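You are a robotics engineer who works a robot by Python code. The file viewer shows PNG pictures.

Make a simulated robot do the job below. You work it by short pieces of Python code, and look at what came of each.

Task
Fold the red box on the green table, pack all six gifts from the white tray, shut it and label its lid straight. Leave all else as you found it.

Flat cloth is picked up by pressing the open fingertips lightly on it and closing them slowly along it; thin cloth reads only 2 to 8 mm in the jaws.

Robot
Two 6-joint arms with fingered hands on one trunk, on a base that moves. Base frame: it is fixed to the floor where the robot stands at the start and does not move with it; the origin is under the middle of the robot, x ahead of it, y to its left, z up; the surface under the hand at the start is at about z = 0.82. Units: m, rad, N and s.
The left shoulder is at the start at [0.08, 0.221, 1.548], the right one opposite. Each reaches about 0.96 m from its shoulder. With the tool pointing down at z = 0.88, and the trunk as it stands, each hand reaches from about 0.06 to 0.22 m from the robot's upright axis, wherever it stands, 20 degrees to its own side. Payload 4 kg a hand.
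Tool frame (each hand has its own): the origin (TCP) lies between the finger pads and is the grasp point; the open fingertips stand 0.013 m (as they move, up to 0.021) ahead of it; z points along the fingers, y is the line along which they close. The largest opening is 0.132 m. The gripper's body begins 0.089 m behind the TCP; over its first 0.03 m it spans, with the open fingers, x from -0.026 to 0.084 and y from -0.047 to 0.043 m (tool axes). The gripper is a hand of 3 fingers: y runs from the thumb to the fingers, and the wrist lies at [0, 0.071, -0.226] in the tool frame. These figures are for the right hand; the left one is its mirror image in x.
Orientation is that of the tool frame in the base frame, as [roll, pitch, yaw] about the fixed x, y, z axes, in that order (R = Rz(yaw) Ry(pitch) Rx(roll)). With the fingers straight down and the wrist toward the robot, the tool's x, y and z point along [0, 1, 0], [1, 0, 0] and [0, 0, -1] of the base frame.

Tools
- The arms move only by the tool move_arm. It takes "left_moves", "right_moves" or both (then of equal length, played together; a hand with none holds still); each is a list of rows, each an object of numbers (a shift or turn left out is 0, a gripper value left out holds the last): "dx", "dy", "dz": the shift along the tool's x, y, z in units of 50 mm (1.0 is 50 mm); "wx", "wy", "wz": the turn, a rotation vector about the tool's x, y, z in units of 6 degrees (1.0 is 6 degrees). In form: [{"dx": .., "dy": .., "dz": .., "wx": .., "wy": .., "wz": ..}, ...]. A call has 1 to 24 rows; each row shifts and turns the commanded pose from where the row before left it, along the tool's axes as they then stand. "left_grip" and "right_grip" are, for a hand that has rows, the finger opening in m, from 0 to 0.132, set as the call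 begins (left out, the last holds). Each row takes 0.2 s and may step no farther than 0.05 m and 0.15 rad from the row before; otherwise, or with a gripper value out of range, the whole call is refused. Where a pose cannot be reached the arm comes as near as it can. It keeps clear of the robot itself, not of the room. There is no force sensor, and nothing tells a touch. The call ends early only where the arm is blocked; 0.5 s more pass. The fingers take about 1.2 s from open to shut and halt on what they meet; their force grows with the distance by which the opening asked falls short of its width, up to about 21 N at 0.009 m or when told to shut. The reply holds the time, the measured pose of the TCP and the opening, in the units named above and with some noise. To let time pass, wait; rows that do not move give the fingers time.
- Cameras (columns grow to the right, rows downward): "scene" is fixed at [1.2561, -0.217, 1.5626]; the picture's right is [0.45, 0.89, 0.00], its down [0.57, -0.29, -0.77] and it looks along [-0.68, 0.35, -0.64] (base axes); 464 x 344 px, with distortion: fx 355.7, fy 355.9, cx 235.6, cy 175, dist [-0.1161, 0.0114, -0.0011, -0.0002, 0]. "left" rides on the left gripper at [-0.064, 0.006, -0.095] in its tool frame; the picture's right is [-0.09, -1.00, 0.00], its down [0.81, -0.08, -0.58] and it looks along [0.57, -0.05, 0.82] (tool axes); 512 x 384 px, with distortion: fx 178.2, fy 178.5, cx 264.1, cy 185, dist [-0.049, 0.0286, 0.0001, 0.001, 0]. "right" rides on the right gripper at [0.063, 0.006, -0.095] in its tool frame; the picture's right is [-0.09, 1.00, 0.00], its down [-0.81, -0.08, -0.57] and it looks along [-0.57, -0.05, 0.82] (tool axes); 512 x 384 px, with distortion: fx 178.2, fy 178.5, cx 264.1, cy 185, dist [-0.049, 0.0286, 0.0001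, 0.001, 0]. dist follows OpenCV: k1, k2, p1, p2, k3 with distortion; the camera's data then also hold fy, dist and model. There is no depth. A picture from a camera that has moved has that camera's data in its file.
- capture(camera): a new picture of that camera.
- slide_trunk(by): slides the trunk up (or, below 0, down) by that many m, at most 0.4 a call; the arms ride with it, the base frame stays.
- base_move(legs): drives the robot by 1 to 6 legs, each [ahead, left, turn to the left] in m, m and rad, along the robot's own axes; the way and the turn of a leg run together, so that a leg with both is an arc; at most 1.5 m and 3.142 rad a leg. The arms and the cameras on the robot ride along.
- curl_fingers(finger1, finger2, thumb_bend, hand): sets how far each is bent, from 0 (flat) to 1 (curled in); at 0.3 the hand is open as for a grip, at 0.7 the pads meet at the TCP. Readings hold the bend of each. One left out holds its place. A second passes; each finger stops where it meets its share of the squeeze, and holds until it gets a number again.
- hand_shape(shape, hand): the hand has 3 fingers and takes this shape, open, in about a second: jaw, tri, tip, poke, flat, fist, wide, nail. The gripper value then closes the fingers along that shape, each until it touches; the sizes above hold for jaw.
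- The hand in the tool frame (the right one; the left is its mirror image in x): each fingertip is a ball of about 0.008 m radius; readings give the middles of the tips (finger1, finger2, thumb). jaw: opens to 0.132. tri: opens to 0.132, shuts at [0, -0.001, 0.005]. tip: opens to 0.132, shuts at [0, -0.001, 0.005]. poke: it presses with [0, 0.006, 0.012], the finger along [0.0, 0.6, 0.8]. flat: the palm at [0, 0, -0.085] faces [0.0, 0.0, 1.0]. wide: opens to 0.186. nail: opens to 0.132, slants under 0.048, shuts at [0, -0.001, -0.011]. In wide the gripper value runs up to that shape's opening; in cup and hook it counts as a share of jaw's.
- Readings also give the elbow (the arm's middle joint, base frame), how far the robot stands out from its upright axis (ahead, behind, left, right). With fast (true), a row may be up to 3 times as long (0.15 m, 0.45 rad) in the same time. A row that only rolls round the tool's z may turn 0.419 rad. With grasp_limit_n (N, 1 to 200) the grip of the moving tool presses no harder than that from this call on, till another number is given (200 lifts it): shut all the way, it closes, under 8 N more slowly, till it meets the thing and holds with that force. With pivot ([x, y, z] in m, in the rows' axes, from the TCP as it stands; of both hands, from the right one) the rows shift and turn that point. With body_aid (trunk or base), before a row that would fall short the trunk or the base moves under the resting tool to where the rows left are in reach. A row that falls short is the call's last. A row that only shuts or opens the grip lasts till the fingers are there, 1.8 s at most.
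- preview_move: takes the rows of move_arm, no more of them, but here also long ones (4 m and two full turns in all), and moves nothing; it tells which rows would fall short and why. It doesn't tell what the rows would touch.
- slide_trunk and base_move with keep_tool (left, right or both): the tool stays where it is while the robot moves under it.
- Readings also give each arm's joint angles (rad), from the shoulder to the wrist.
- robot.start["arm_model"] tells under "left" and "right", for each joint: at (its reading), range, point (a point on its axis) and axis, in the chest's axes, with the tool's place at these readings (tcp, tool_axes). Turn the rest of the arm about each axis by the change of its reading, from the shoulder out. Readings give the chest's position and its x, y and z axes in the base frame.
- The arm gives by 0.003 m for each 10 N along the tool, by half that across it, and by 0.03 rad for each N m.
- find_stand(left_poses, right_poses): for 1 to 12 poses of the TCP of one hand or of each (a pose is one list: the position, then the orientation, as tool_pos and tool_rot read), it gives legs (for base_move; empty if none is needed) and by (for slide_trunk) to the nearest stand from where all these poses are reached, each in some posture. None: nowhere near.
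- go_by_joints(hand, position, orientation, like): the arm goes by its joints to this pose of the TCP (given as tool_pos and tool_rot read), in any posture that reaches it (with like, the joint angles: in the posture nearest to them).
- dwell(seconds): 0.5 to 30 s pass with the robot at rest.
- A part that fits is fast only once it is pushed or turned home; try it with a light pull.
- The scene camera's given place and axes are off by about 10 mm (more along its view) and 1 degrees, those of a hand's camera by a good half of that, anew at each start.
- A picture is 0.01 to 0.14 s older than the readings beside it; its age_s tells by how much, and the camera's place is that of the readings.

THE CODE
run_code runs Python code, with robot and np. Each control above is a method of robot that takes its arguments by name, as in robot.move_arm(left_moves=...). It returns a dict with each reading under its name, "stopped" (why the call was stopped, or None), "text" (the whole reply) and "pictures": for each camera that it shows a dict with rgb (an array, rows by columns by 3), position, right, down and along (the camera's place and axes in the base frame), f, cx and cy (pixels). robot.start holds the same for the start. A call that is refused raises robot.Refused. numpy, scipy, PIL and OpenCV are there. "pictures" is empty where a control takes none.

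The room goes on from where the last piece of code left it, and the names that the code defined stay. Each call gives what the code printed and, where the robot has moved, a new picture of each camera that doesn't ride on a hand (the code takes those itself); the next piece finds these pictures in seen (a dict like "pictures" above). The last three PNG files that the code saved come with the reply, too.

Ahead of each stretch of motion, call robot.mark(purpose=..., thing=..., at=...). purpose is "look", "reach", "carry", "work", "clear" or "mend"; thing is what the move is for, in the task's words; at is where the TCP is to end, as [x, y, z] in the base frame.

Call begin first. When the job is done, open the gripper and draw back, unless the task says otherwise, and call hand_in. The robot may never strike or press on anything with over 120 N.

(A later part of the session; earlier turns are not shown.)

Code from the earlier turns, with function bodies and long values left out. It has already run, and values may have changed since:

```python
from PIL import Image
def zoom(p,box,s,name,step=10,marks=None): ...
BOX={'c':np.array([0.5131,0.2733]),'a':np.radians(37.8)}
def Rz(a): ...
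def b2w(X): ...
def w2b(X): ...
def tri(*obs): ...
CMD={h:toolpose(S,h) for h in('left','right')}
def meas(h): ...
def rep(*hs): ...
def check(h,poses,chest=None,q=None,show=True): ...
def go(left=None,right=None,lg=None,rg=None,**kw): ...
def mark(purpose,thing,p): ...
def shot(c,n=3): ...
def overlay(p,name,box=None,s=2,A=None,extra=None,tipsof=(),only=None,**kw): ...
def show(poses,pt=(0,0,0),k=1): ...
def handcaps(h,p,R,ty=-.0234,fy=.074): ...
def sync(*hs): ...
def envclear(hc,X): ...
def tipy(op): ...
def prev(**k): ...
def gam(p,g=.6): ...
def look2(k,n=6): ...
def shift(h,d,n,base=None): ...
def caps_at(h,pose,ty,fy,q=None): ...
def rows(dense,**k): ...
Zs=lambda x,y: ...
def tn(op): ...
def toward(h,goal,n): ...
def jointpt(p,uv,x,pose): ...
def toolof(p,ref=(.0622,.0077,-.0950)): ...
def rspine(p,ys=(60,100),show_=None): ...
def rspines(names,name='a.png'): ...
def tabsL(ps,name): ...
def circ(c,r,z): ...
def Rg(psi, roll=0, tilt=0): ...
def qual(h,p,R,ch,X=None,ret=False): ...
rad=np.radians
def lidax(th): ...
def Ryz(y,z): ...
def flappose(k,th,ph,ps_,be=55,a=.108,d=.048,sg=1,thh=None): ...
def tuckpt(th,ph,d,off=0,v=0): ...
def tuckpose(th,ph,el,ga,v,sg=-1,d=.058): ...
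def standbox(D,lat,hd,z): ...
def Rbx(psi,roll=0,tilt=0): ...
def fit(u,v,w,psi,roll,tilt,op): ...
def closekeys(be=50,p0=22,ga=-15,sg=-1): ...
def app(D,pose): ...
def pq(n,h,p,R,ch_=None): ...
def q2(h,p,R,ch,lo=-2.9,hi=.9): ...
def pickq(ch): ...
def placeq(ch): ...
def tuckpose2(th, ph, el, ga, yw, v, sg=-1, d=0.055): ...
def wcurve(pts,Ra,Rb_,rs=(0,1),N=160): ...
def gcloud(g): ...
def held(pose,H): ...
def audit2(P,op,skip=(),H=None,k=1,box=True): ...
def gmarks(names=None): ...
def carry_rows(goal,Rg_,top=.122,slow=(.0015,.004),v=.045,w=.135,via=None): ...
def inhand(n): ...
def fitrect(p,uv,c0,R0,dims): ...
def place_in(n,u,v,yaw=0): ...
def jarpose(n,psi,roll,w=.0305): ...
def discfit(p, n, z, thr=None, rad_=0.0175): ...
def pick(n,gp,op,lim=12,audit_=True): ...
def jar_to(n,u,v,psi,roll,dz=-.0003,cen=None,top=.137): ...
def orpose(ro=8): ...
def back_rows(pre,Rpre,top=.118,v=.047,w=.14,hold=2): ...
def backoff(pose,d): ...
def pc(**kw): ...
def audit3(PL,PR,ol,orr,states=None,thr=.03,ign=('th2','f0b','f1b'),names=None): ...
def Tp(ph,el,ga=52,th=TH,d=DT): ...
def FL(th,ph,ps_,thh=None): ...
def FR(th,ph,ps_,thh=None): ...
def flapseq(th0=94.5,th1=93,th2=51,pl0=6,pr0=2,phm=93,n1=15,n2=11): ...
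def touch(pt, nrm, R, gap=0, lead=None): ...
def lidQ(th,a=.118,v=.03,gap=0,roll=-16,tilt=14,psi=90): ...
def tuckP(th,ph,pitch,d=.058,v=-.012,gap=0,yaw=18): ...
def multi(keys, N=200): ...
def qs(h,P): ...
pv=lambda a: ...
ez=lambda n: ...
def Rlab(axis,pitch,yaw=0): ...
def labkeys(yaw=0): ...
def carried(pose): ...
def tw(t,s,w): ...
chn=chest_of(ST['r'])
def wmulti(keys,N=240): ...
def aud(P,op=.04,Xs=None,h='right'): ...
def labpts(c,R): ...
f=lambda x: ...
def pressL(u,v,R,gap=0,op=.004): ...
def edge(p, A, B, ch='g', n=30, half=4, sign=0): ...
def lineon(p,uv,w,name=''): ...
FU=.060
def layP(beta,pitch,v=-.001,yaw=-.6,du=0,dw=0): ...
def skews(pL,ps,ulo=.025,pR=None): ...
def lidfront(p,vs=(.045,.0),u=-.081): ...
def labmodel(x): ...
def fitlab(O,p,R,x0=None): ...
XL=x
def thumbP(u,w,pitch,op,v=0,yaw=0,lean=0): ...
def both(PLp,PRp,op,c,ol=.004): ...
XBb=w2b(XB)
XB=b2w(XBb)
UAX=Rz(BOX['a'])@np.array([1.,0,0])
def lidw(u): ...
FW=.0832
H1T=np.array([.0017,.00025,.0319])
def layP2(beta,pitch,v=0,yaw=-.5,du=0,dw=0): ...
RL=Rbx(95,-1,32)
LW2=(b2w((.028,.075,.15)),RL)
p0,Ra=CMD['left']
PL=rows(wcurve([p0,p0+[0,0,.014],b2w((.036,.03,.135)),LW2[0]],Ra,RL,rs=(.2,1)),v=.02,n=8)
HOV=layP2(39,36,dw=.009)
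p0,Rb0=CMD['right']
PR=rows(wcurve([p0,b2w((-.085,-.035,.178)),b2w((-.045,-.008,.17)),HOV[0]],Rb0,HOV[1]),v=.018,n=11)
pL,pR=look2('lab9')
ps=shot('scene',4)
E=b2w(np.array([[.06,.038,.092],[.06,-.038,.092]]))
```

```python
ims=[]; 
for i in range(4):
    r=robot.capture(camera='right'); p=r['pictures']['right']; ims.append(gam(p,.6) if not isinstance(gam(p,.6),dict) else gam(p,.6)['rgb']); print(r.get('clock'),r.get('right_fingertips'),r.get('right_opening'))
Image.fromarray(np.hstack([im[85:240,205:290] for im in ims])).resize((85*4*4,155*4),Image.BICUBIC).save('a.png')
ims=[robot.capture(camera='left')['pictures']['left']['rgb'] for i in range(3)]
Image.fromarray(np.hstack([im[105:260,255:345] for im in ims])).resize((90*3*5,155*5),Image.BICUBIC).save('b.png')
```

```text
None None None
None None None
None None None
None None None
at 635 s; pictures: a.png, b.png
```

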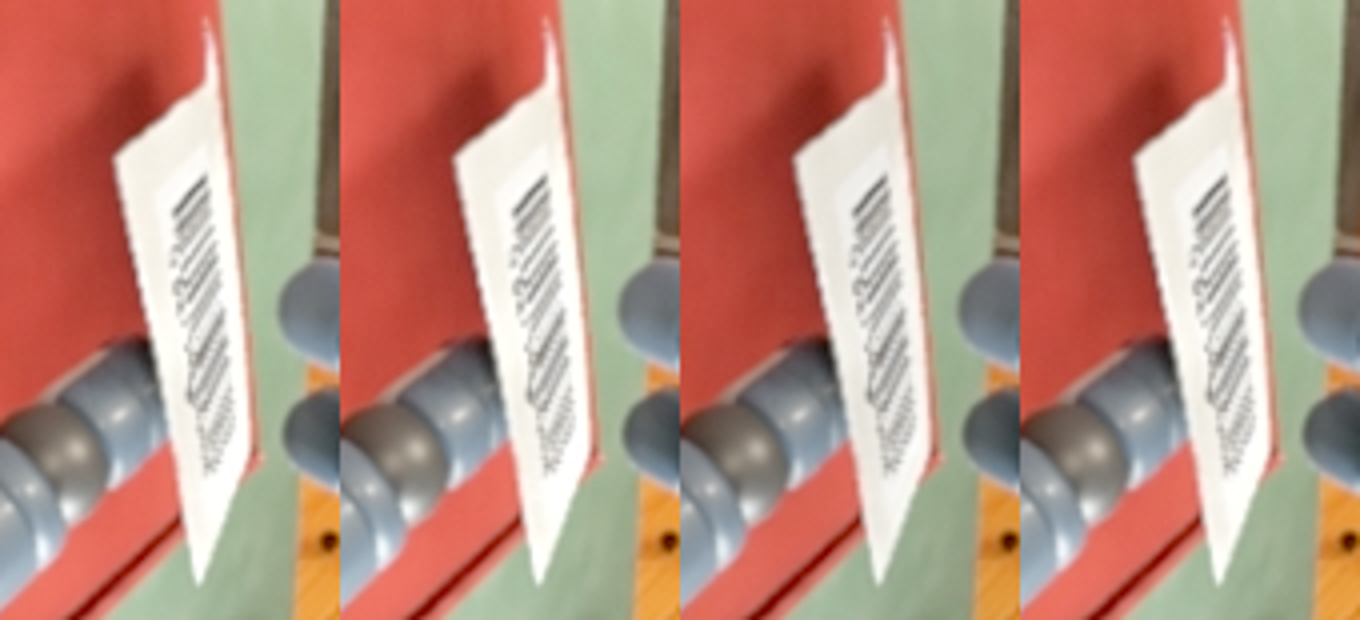

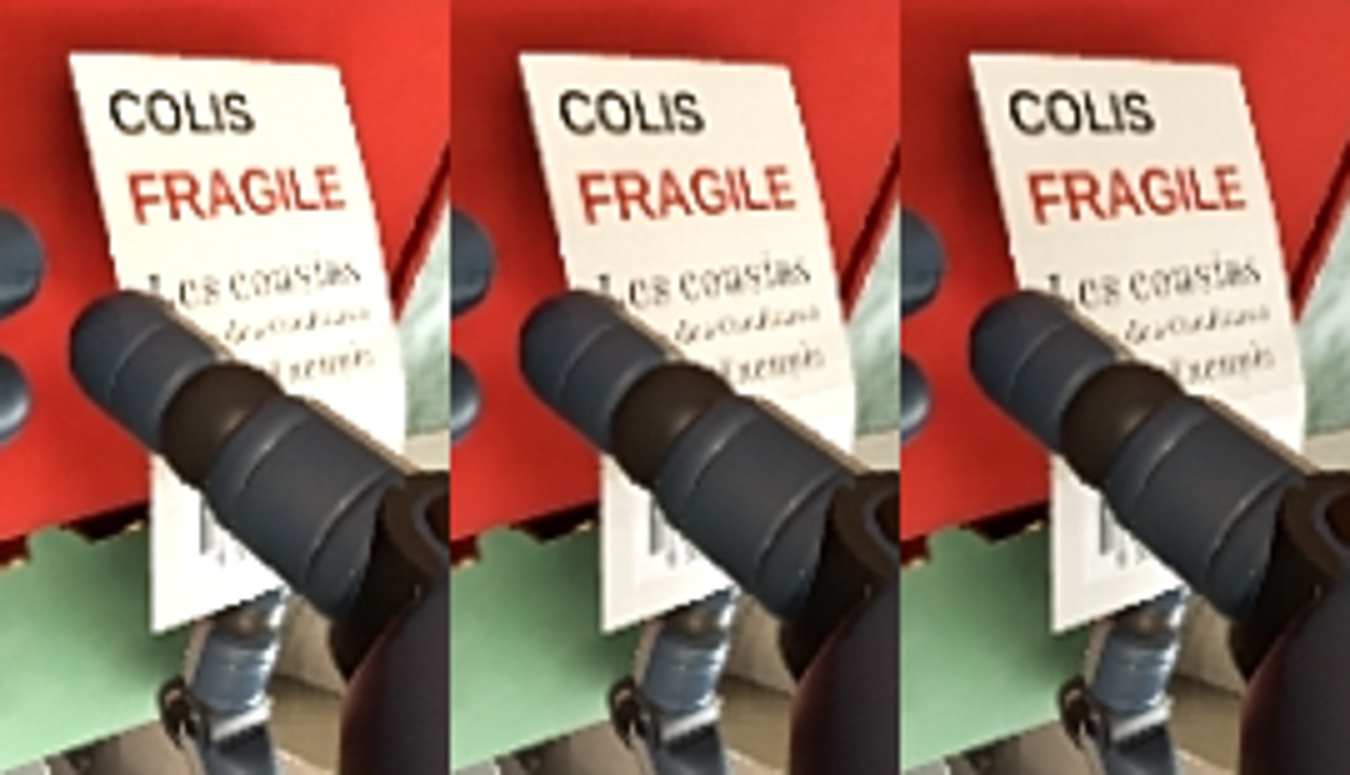

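```python
pL,pR=look2('lab9'); ps=shot('scene',6)
lineon(pL,edge(pL,(.083,.09,.083),(.083,-.1,.083),'r',half=2.5),.083,'left lid back')
lineon(pL,edge(pL,(.07,-.1265,.082),(.0,-.1265,.082),'rg',half=4),.082,'left right-wall')
lineon(pL,edge(pL,(.059,.033,.093),(.059,-.033,.093),'g',half=4),.093,'left label far')
lineon(ps,edge(ps,(.083,.09,.084),(.083,-.1,.084),'r',half=3),.084,'scene lid back')
lineon(ps,edge(ps,(.06,.033,.093),(.06,-.033,.093),'g',half=3),.093,'scene label far')
O={'FL':[(pR,(100+627/4-.5,20+277/4-.5)),(pL,(255+68/5-.5,105+52/5-.5)),(ps,(215+585/7-.5,70+563/7-.5))],'FR':[(pL,(255+339/5-.5,105+66/5-.5)),(ps,(215+479/7-.5,70+647/7-.5))],'NL':[(pR,(233,124)),(pL,(255+152/5-.5,105+634/5-.5))],'NR':[(pR,(254.3,231)),(ps,(215+312/7-.5,70+435/7-.5))],'H1L':[(pR,(256.5,106))]}
for k,o in O.items():
    if len(o)>1: X,e=tri(*o); print(k,np.round(w2b(X)*1000,1),e)
p,R=meas('right'); XL=fitlab(O,p,R); print({k:np.round(w2b(p+R@v)*1000,1).tolist() for k,v in labmodel(XL).items()})
```

```text
left lid back      mid [83.  -4.9] skew 0.95 rms mm 1.28
left right-wall    mid [  36.2 -124.8] skew -0.08 rms mm 0.17
left label far     mid [59.7  0.2] skew 0.44 rms mm 0.12
scene lid back     mid [84.3 -6.4] skew -0.00 rms mm 0.13
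scene label far    mid [61.7 -1.3] skew 0.30 rms mm 0.29
FL [60.7 40.5 93.2] 0.0016
FR [ 61.2 -37.9  92.6] 0.0013
NL [-36.6  39.1 155.2] 0.0
NR [-34. -38. 155.] 0.0017
near [  1.3 -10.4  -7.9] rot [-14.4   0.6  -0.8] hinges [14.7  4.9] res [ 0.   0.8  0.2 -0.3 -0.5  0.7 -0.6 -0.3  0.8 -0.5 -0.1  0.5  0.2  0.6 -0.1 -0.4 -0.9 -0.6  0.1 -0.9] off [ 1.3  1.  -0.9 -0.6 -1.2 -0.5]
{'NL': [-36.9, 39.0, 155.4], 'NR': [-36.1, -37.4, 155.9], 'H1L': [-0.6, 39.4, 141.2], 'H1R': [0.3, -37.1, 141.7], 'H2L': [31.0, 39.6, 118.3], 'H2R': [31.8, -36.9, 118.8], 'FL': [60.4, 39.7, 92.8], 'FR': [61.3, -36.8, 93.2]}
at 635 s; pictures: none, as the robot has not moved
```

```python
H1T=np.array([.0017,-.0005,.0305]); FU=.061
DEN=[CMD['right']]+[layP2(b,36+11*(39-b)/37,yaw=-.9) for b in np.linspace(39,2,40)]
PR=rows(DEN,v=.007,w=.05)
show(PR); check('right',PR); audit3(None,PR,.004,.012,thr=.05,ign=()); prev(right=PR)
r=go(right=PR); rep('right')
pL,pR=look2('lab10'); ps=shot('scene',4)
E=b2w(np.array([[u,v,lidw(u)+.0006] for u in(.061,.022,-.017) for v in(.038,-.038)]))
overlay(pR,'a.png',box=(100,20,340,280),s=4,only=['lid'],extra=E)
overlay(pL,'b.png',box=(140,60,420,280),s=4,only=['lid'],extra=E)
overlay(ps,'c.png',box=(215,70,345,200),s=7,only=['lid'],extra=E)
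skews(pL,ps)
```

```text
[[-25, -1, 157], [-24, -1, 152], [-27, -1, 146], [-30, -1, 141], [-33, -1, 135], [-35, -1, 129], [-36, -1, 123], [-37, -1, 117], [-37, -1, 111], [-37, -1, 109]]
right 10 rows: ik err 0.0000 margin 0.64 max step 0.04 stand clear 0.104 (row 9) min|q6| 1.34 end q [-0.82  0.51  0.89 -0.04 -1.36  0.78]
{'Rbox': (0.008, 'th2', 9), 'pair': (0.048, 'th2', 'f0b', 1)}
every row is in reach
right 
right tcp(box) [-36.4  -1.  110.2] err [0.5 0.4 1.6] [-0.2 -0.2 -0. ] open 0.0138 bend [0.66, 0.67, 0.65] q [-0.82  0.5   0.92 -0.04 -1.38  0.78]
    tips(box) [[-21.7, 10.6, 116.1], [-23.1, -13.4, 116.3], [-46.4, -0.5, 95.9]] local [[11.8, 14.6, 5.6], [-12.2, 14.0, 4.8], [0.3, -17.1, 3.6]]
t 637.2 chest [0.0146, -0.0543, 1.5445] base [0.0116, -0.0524, 0.302]
left lid back      mid [84.8 -1.6] skew -0.30 rms mm 0.44
left label far     mid [62.1  2.3] skew -0.22 rms mm 0.15
left label right   mid [ 39.4 -35.6] skew 1.04 rms mm 0.20
scene lid back     mid [84.4 -3.4] skew -0.06 rms mm 0.16
scene label far    mid [65.5 -2.9] skew -0.35 rms mm 0.30
scene label right  mid [ 40.2 -40. ] skew -0.51 rms mm 0.15
scene label left   mid [37.7 39.4] skew -1.22 rms mm 0.19
at 637 s; pictures: scene, a.png, b.png, c.png
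```

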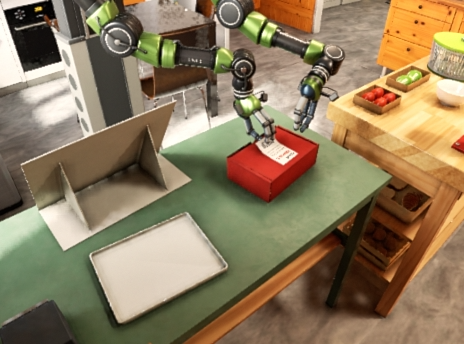

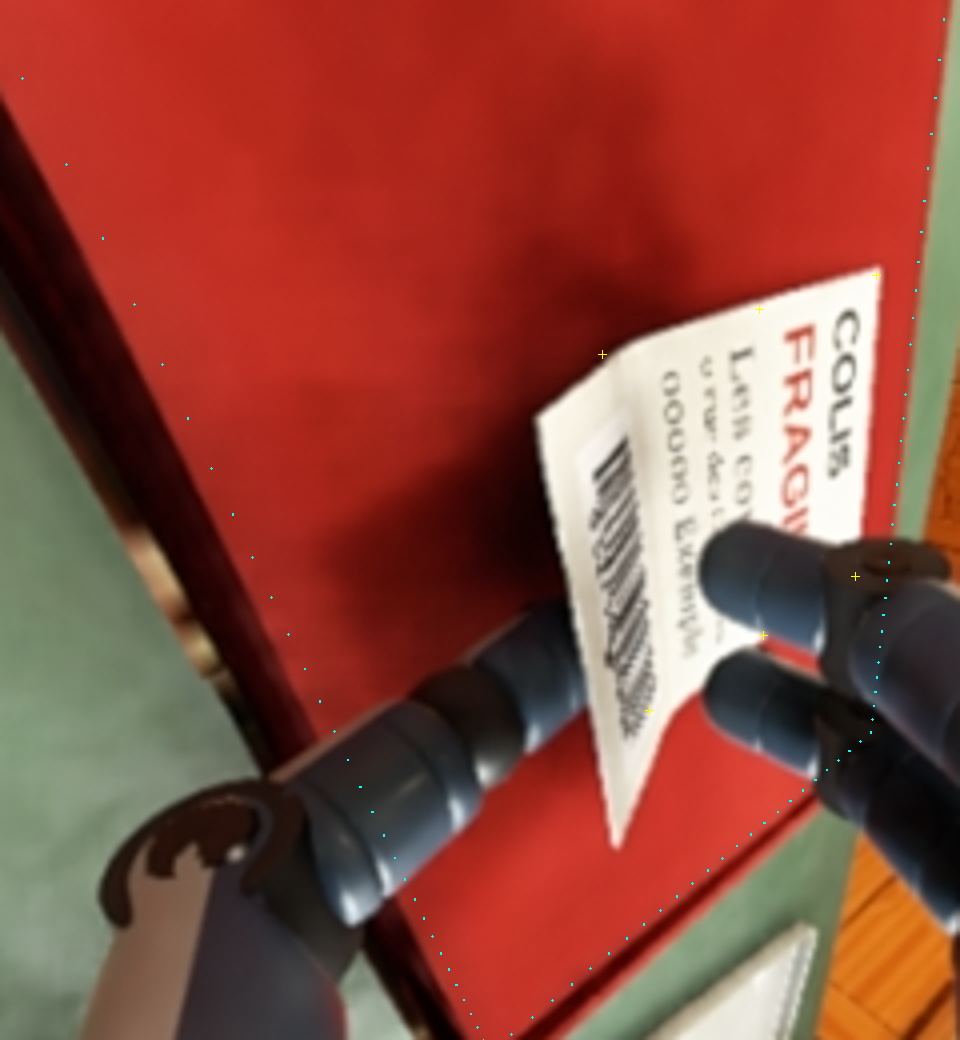

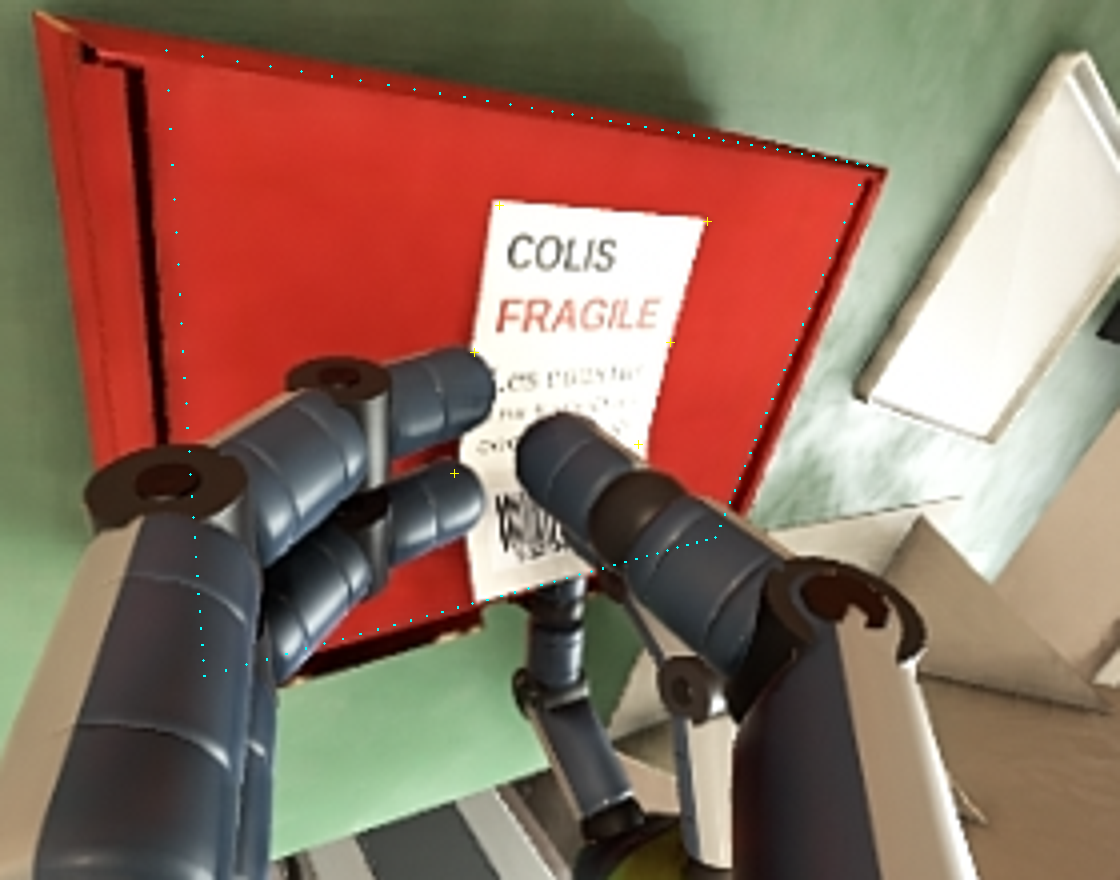

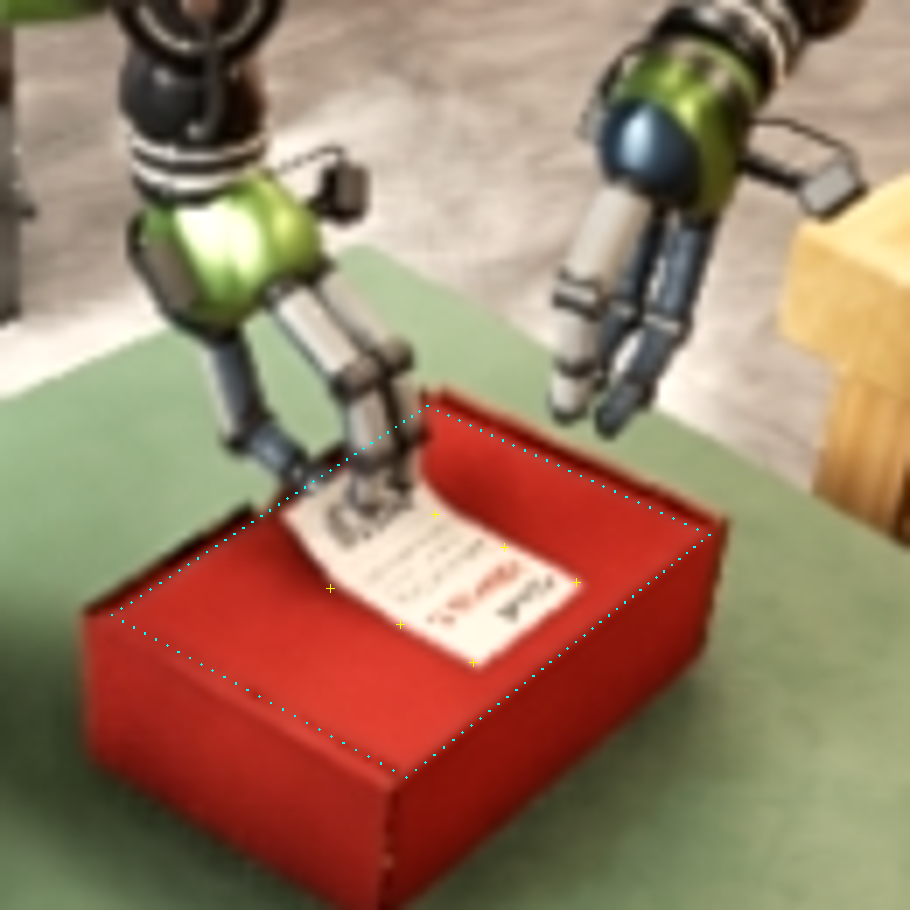

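```python
sync('left'); U0=.026
p0,Ra=CMD['left']; PZ=pressL(U0,.026,RL,gap=.006)
PL=rows(wcurve([p0,b2w((.027,.04,.128)),PZ[0]],Ra,RL),v=.02)+[pressL(U0,.026,RL,gap=g) for g in(.001,-.003,-.0055)]
PR=shift('right',(0,0,-.0025),4)
show(PL); check('left',PL); audit3(PL,PR,.004,.012,thr=.05,ign=()); prev(left=PL,right=PR)
mark('work','label',PL[-1][0])
r=go(left=PL,right=PR,grasp_limit_n=200); rep()
pL,pR=look2('lab11'); ps=shot('scene',4)
overlay(pR,'a.png',box=(100,20,340,280),s=4,only=['lid'],extra=E)
overlay(pL,'b.png',box=(140,60,420,300),s=4,only=['lid'],extra=E)
overlay(ps,'c.png',box=(215,70,345,200),s=7,only=['lid'],extra=E)
```

```text
[[28, 67, 146], [27, 53, 137], [27, 37, 126], [27, 26, 114], [26, 20, 108], [26, 20, 103], [26, 20, 99], [26, 20, 96]]
left 8 rows: ik err 0.0000 margin 0.31 max step 0.06 stand clear 0.283 (row 4) min|q6| 1.56 end q [ 0.32  0.61  0.49  1.22 -1.56  1.06]
{'Lbox': (-0.002, 'f0b', 7), 'Rbox': (0.006, 'th2', 2), 'pair': (0.024, 'f0b', 'f0b', 4)}
every row is in reach
left 
left tcp(box) [27.1 19.4 97.2] err [ 0.7 -0.8  1.2] [-0.2 -0.  -0.2] open 0.0032 bend [0.7, 0.7, 0.69] q [ 0.31  0.57  0.57  1.23 -1.57  1.1 ]
    tips(box) [[38.8, 24.6, 88.9], [14.7, 23.1, 89.5], [28.2, 7.5, 100.4]] local [[-12.0, 8.0, 5.0], [12.1, 8.1, 3.8], [0.0, -11.8, 3.7]]
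right tcp(box) [-35.3  -1.3 108.3] err [1.6 0.1 2.2] [-0.2 -0.2 -0. ] open 0.0141 bend [0.66, 0.67, 0.65] q [-0.82  0.5   0.91 -0.04 -1.37  0.78]
    tips(box) [[-20.6, 10.3, 114.2], [-22.0, -13.6, 114.4], [-45.3, -0.8, 94.0]] local [[11.8, 14.6, 5.6], [-12.2, 14.0, 4.8], [0.3, -17.1, 3.6]]
t 639.5 chest [0.0143, -0.0549, 1.5445] base [0.0116, -0.0524, 0.302]
at 640 s; pictures: scene, a.png, b.png, c.png
```

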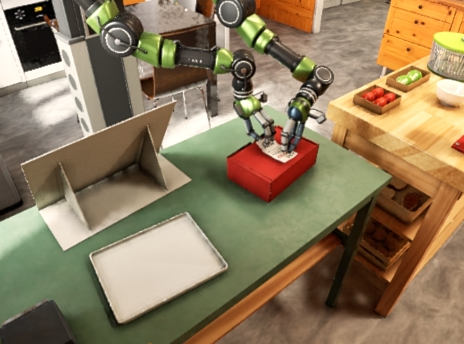

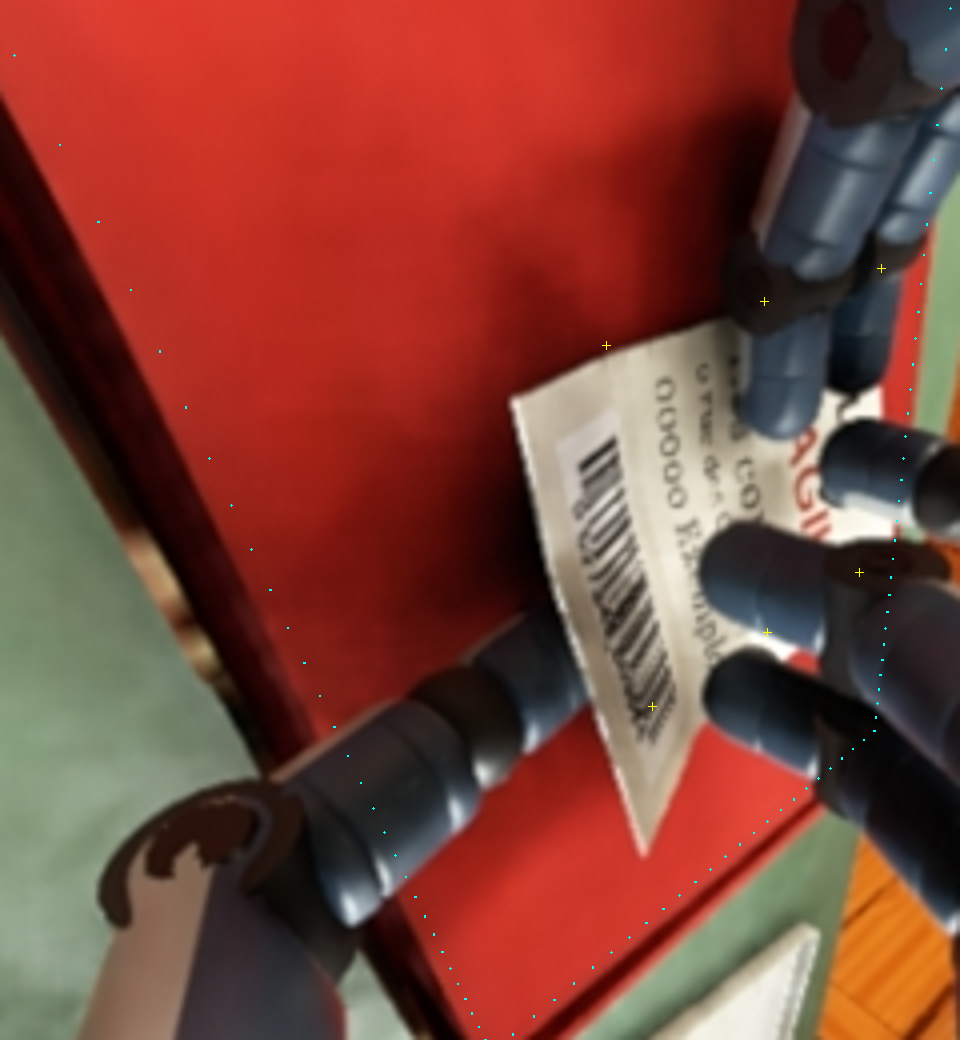

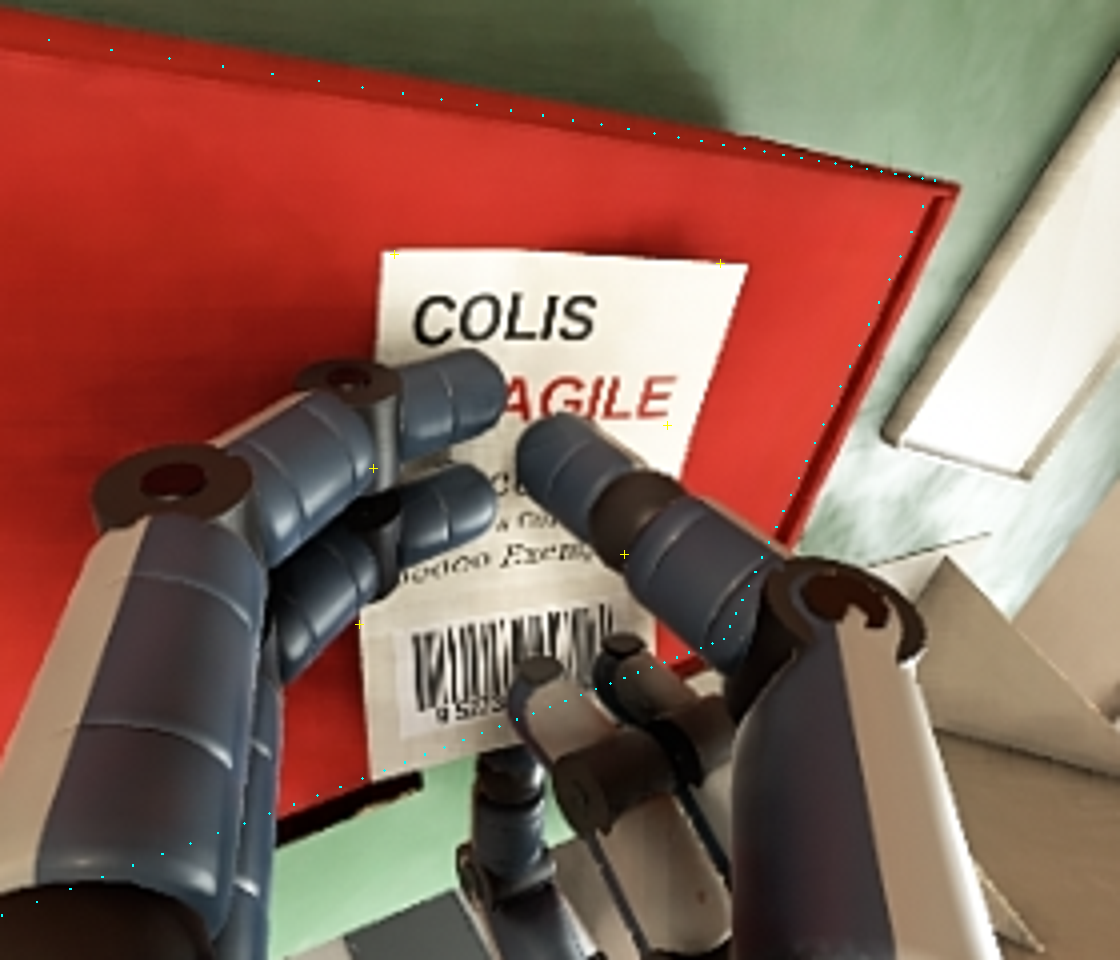

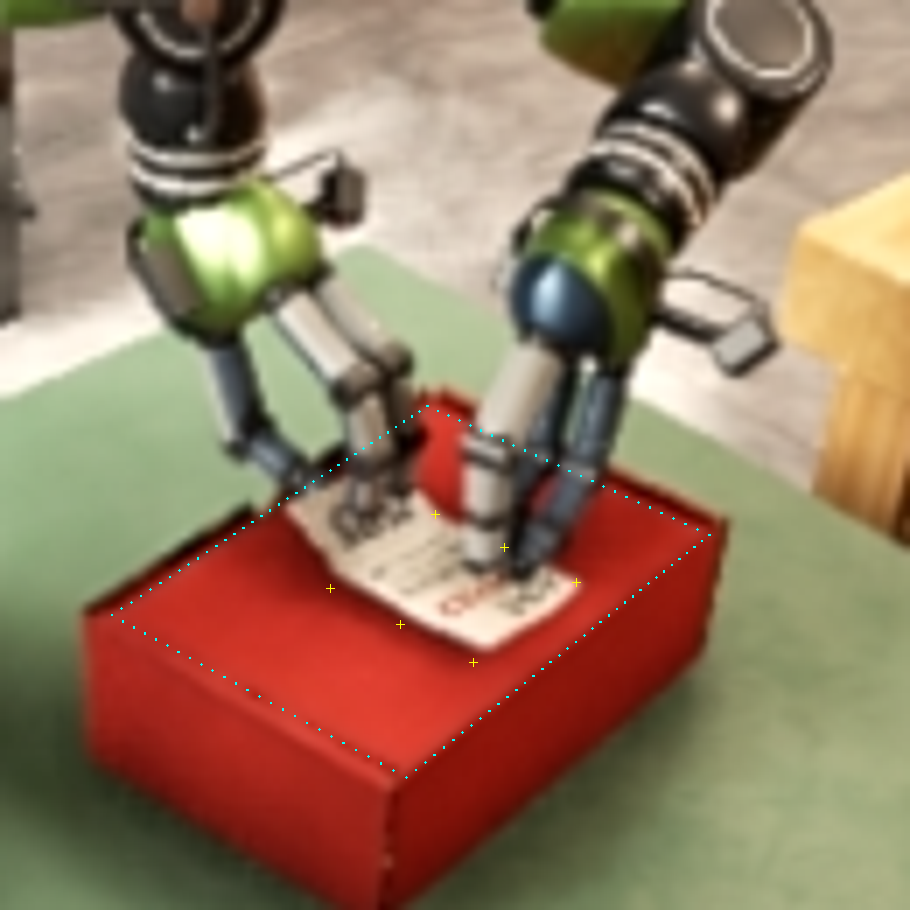

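```python
PL=[pressL(U0,v,RL,gap=-.0055) for v in(.022,.015,.007,-.001,-.009,-.017,-.023,-.025)]
check('left',PL); audit3(PL,None,.004,.012,thr=.03)
r=go(left=PL); rep()
pL,pR=look2('lab12'); ps=shot('scene',4)
overlay(pR,'a.png',box=(100,20,340,280),s=4,only=['lid'],extra=E)
overlay(pL,'b.png',box=(100,60,380,300),s=4,only=['lid'],extra=E)
overlay(ps,'c.png',box=(215,70,345,200),s=7,only=['lid'],extra=E)
```

```text
left 8 rows: ik err 0.0000 margin 0.46 max step 0.07 stand clear 0.262 (row 7) min|q6| 1.49 end q [ 0.22  0.54  0.61  1.26 -1.49  1.14]
{'Lbox': (0.011, 'f0a', 0), 'Rbox': (0.013, 'th1', 0), 'pair': (0.012, 'fore', 'wrist', 7)}
left tcp(box) [ 26.8 -29.3  98.1] err [0.4 1.6 2.1] [-0.  -0.2 -0.1] open 0.0047 bend [0.69, 0.69, 0.69] q [ 0.22  0.51  0.69  1.26 -1.5   1.18]
    tips(box) [[37.9, -21.5, 88.7], [14.2, -23.2, 88.7], [27.9, -41.2, 101.2]] local [[-11.6, 10.8, 4.6], [12.1, 11.0, 4.0], [0.0, -11.8, 3.7]]
right tcp(box) [-35.4  -0.9 108.4] err [1.5 0.5 2.3] [-0.2 -0.2 -0. ] open 0.0122 bend [0.66, 0.67, 0.66] q [-0.82  0.5   0.91 -0.04 -1.37  0.78]
    tips(box) [[-20.7, 10.7, 114.3], [-22.1, -13.3, 114.5], [-43.7, -0.1, 95.0]] local [[11.8, 14.6, 5.6], [-12.2, 14.0, 4.8], [0.7, -15.2, 4.1]]
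t 641.8 chest [0.0144, -0.0548, 1.5444] base [0.0116, -0.0524, 0.302]
at 642 s; pictures: scene, a.png, b.png, c.png
```

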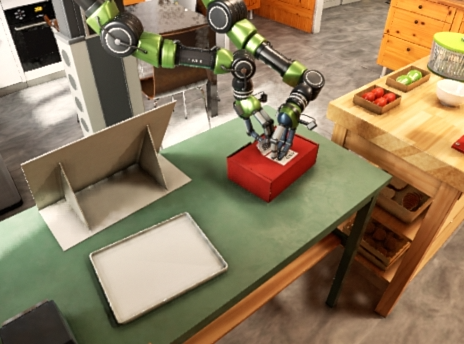

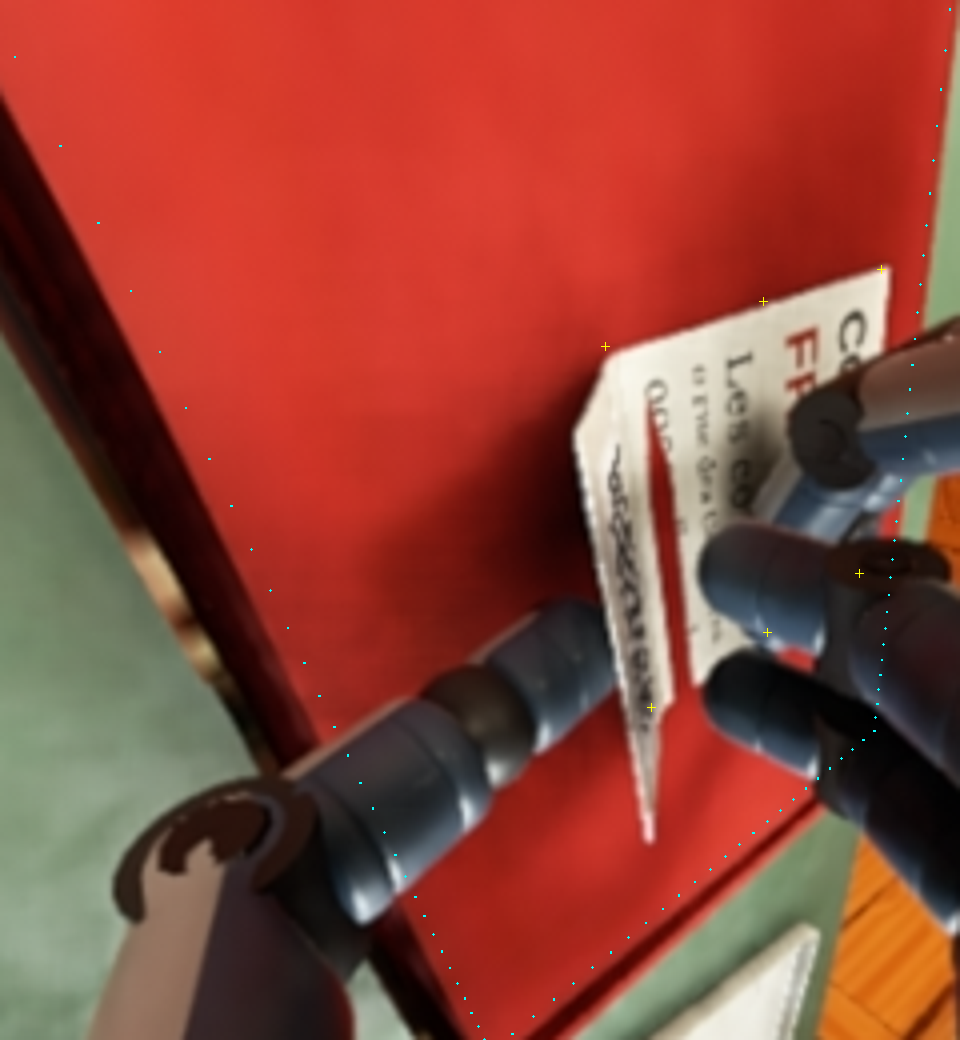

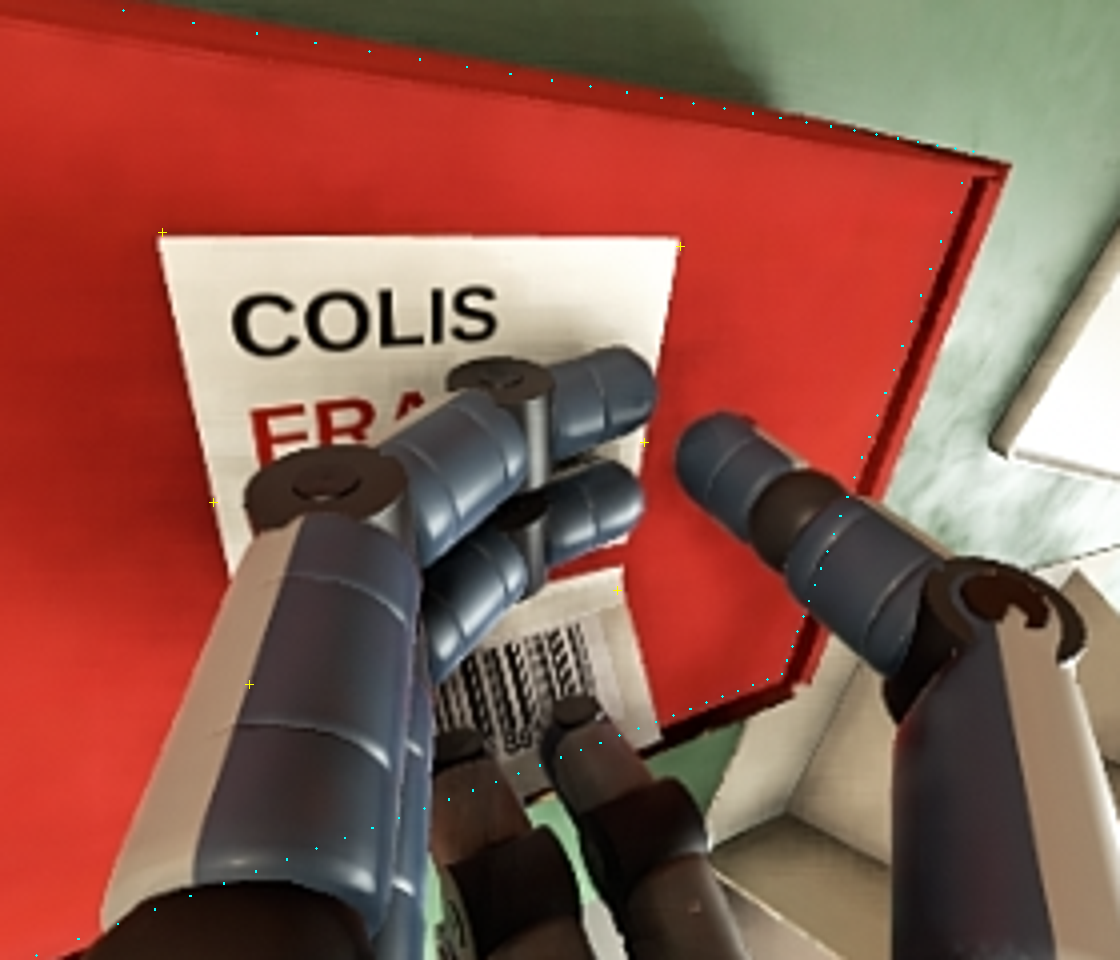

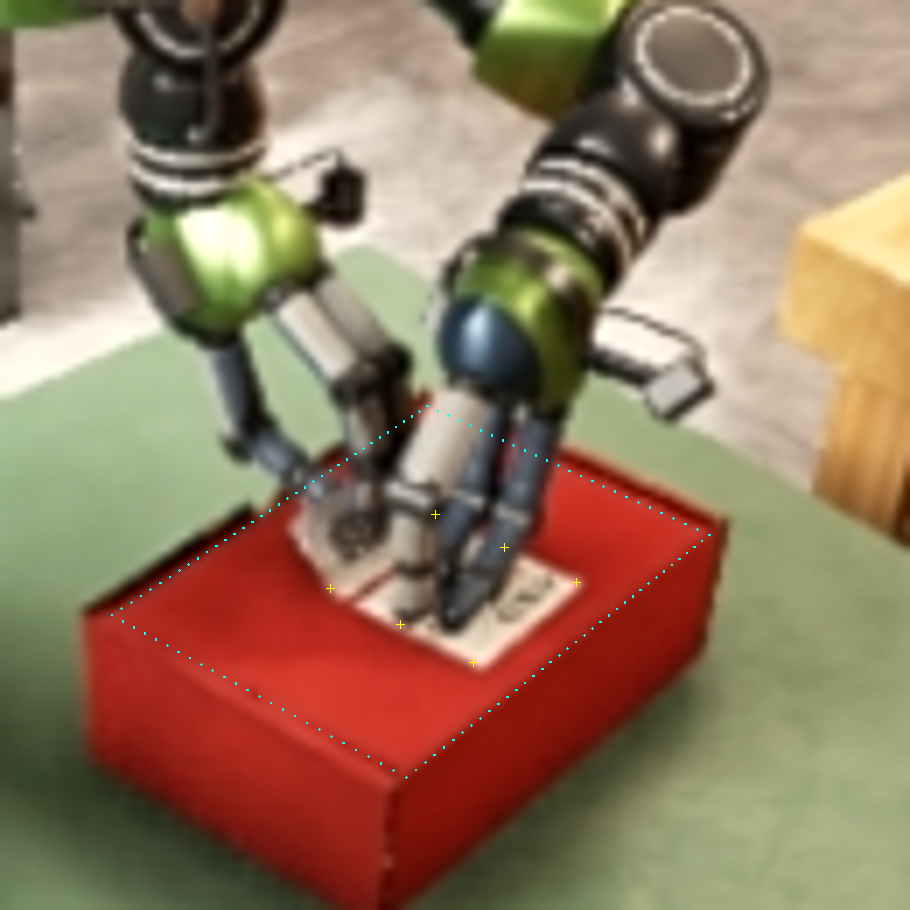

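```python
lineon(pL,edge(pL,(.083,.03,.083),(.083,-.1,.083),'r',half=4),.083,'left lid back')
lineon(pL,edge(pL,(.07,-.1265,.082),(-.05,-.1265,.082),'rg',half=4),.082,'left right-wall')
lineon(pL,edge(pL,(.062,.033,.083),(.062,-.033,.083),'g',half=5),.083,'left label far')
lineon(pL,edge(pL,(.058,.038,.083),(.015,.038,.083),'g',half=5),.083,'left label left')
lineon(ps,edge(ps,(.083,.0,.084),(.083,-.1,.084),'r',half=3),.084,'scene lid back')
lineon(ps,edge(ps,(.064,.033,.084),(.064,-.033,.084),'g',half=3),.084,'scene label far')
zoom(pR,(235,80,330,240),6,'a.png')
zoom(pL,(215,175,285,260),10,'b.png')
```

```text
left lid back      mid [ 84. -33.] skew -0.46 rms mm 0.22
left right-wall    mid [  14.5 -126.3] skew 1.76 rms mm 1.54
left label far     mid [61.5  0.2] skew 1.48 rms mm 0.04
left label left    mid [36.9 38.2] skew 1.11 rms mm 0.04
scene lid back     mid [ 84.3 -52.3] skew -0.04 rms mm 0.25
scene label far    mid [65.8 -0.3] skew 1.61 rms mm 0.20
at 642 s; pictures: a.png, b.png
```

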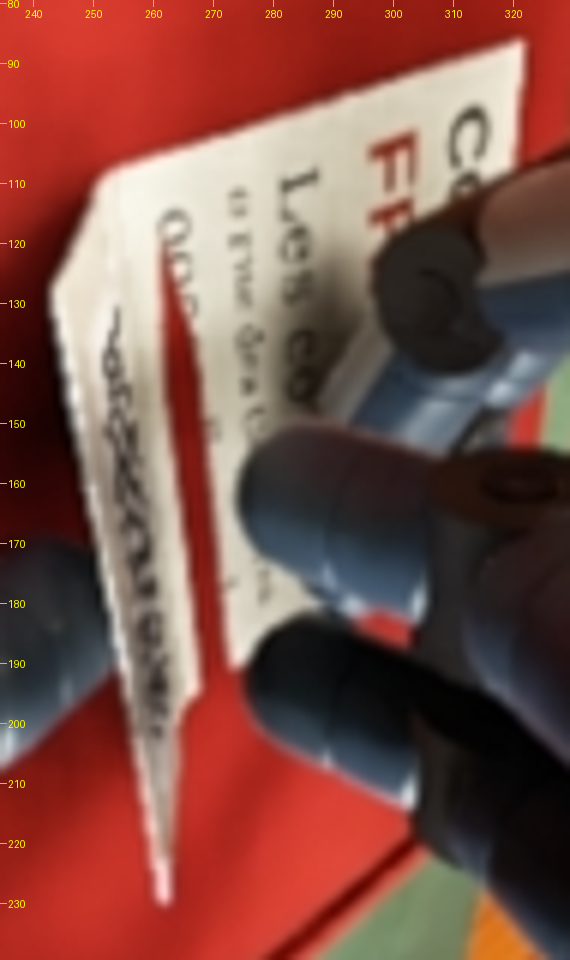

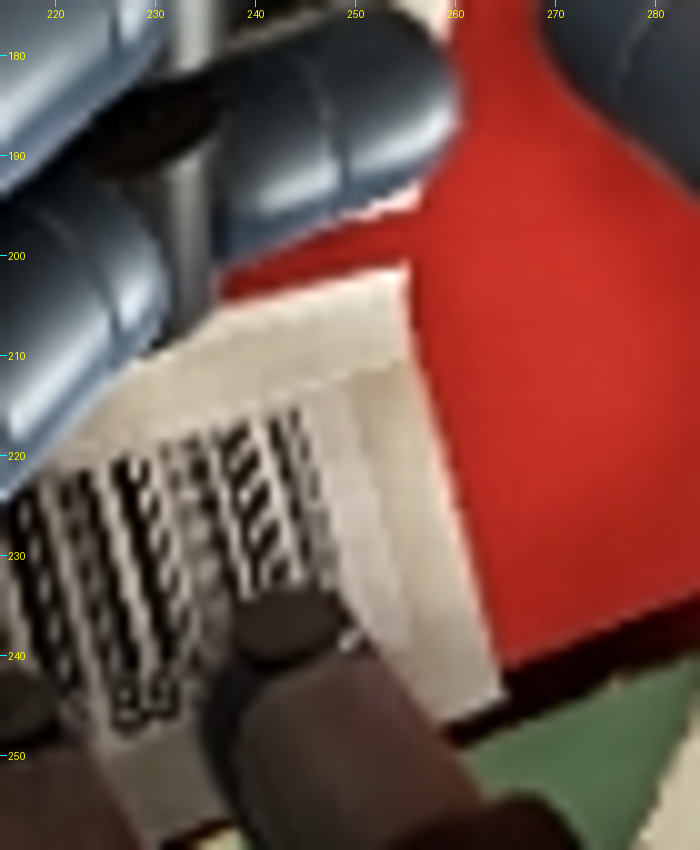

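```python
PL=[pressL(U0,v,RL,gap=g) for v,g in((-.021,-.0055),(-.014,-.0055),(-.007,-.006),(-.002,-.0065),(0,-.007))]
PR=[CMD['right']]*5+shift('right',(-.005,0,.001),3)
r=go(left=PL,right=PR); rep()
def lookL(k):
    global pL,pR,ps
    pL,pR=look2(k); ps=shot('scene',4)
    overlay(pR,'a.png',box=(100,20,340,280),s=4,only=['lid'],extra=E)
    overlay(pL,'b.png',box=(120,60,400,300),s=4,only=['lid'],extra=E)
    overlay(ps,'c.png',box=(215,70,345,200),s=7,only=['lid'],extra=E)
    lineon(ps,edge(ps,(.083,.0,.084),(.083,-.1,.084),'r',half=3),.084,'scene lid back')
    lineon(ps,edge(ps,(.064,.033,.084),(.064,-.033,.084),'g',half=3),.084,'scene label far')
lookL('lab13')
```

```text
left tcp(box) [26.2 -7.8 96.8] err [-0.2 -1.9  2.3] [-0.2 -0.1 -0.2] open 0.0047 bend [0.69, 0.69, 0.69] q [ 0.26  0.53  0.64  1.25 -1.54  1.14]
    tips(box) [[37.3, 0.0, 87.3], [13.6, -1.7, 87.4], [27.3, -19.7, 100.0]] local [[-11.6, 10.8, 4.6], [12.1, 11.0, 4.0], [0.0, -11.8, 3.7]]
right tcp(box) [-41.7  -1.3 108.8] err [0.3 0.1 1.7] [-0.3 -0.2 -0.1] open 0.0122 bend [0.66, 0.67, 0.66] q [-0.83  0.48  0.94 -0.04 -1.39  0.79]
    tips(box) [[-27.0, 10.3, 114.6], [-28.4, -13.7, 114.9], [-49.9, -0.5, 95.4]] local [[11.8, 14.6, 5.6], [-12.2, 14.0, 4.8], [0.7, -15.2, 4.1]]
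t 644.0 chest [0.0123, -0.0564, 1.543] base [0.0116, -0.0524, 0.302]
scene lid back     mid [ 84.3 -50.4] skew -0.11 rms mm 0.20
scene label far    mid [65.9 -1.4] skew 1.70 rms mm 0.19
at 644 s; pictures: scene, a.png, b.png, c.png
```

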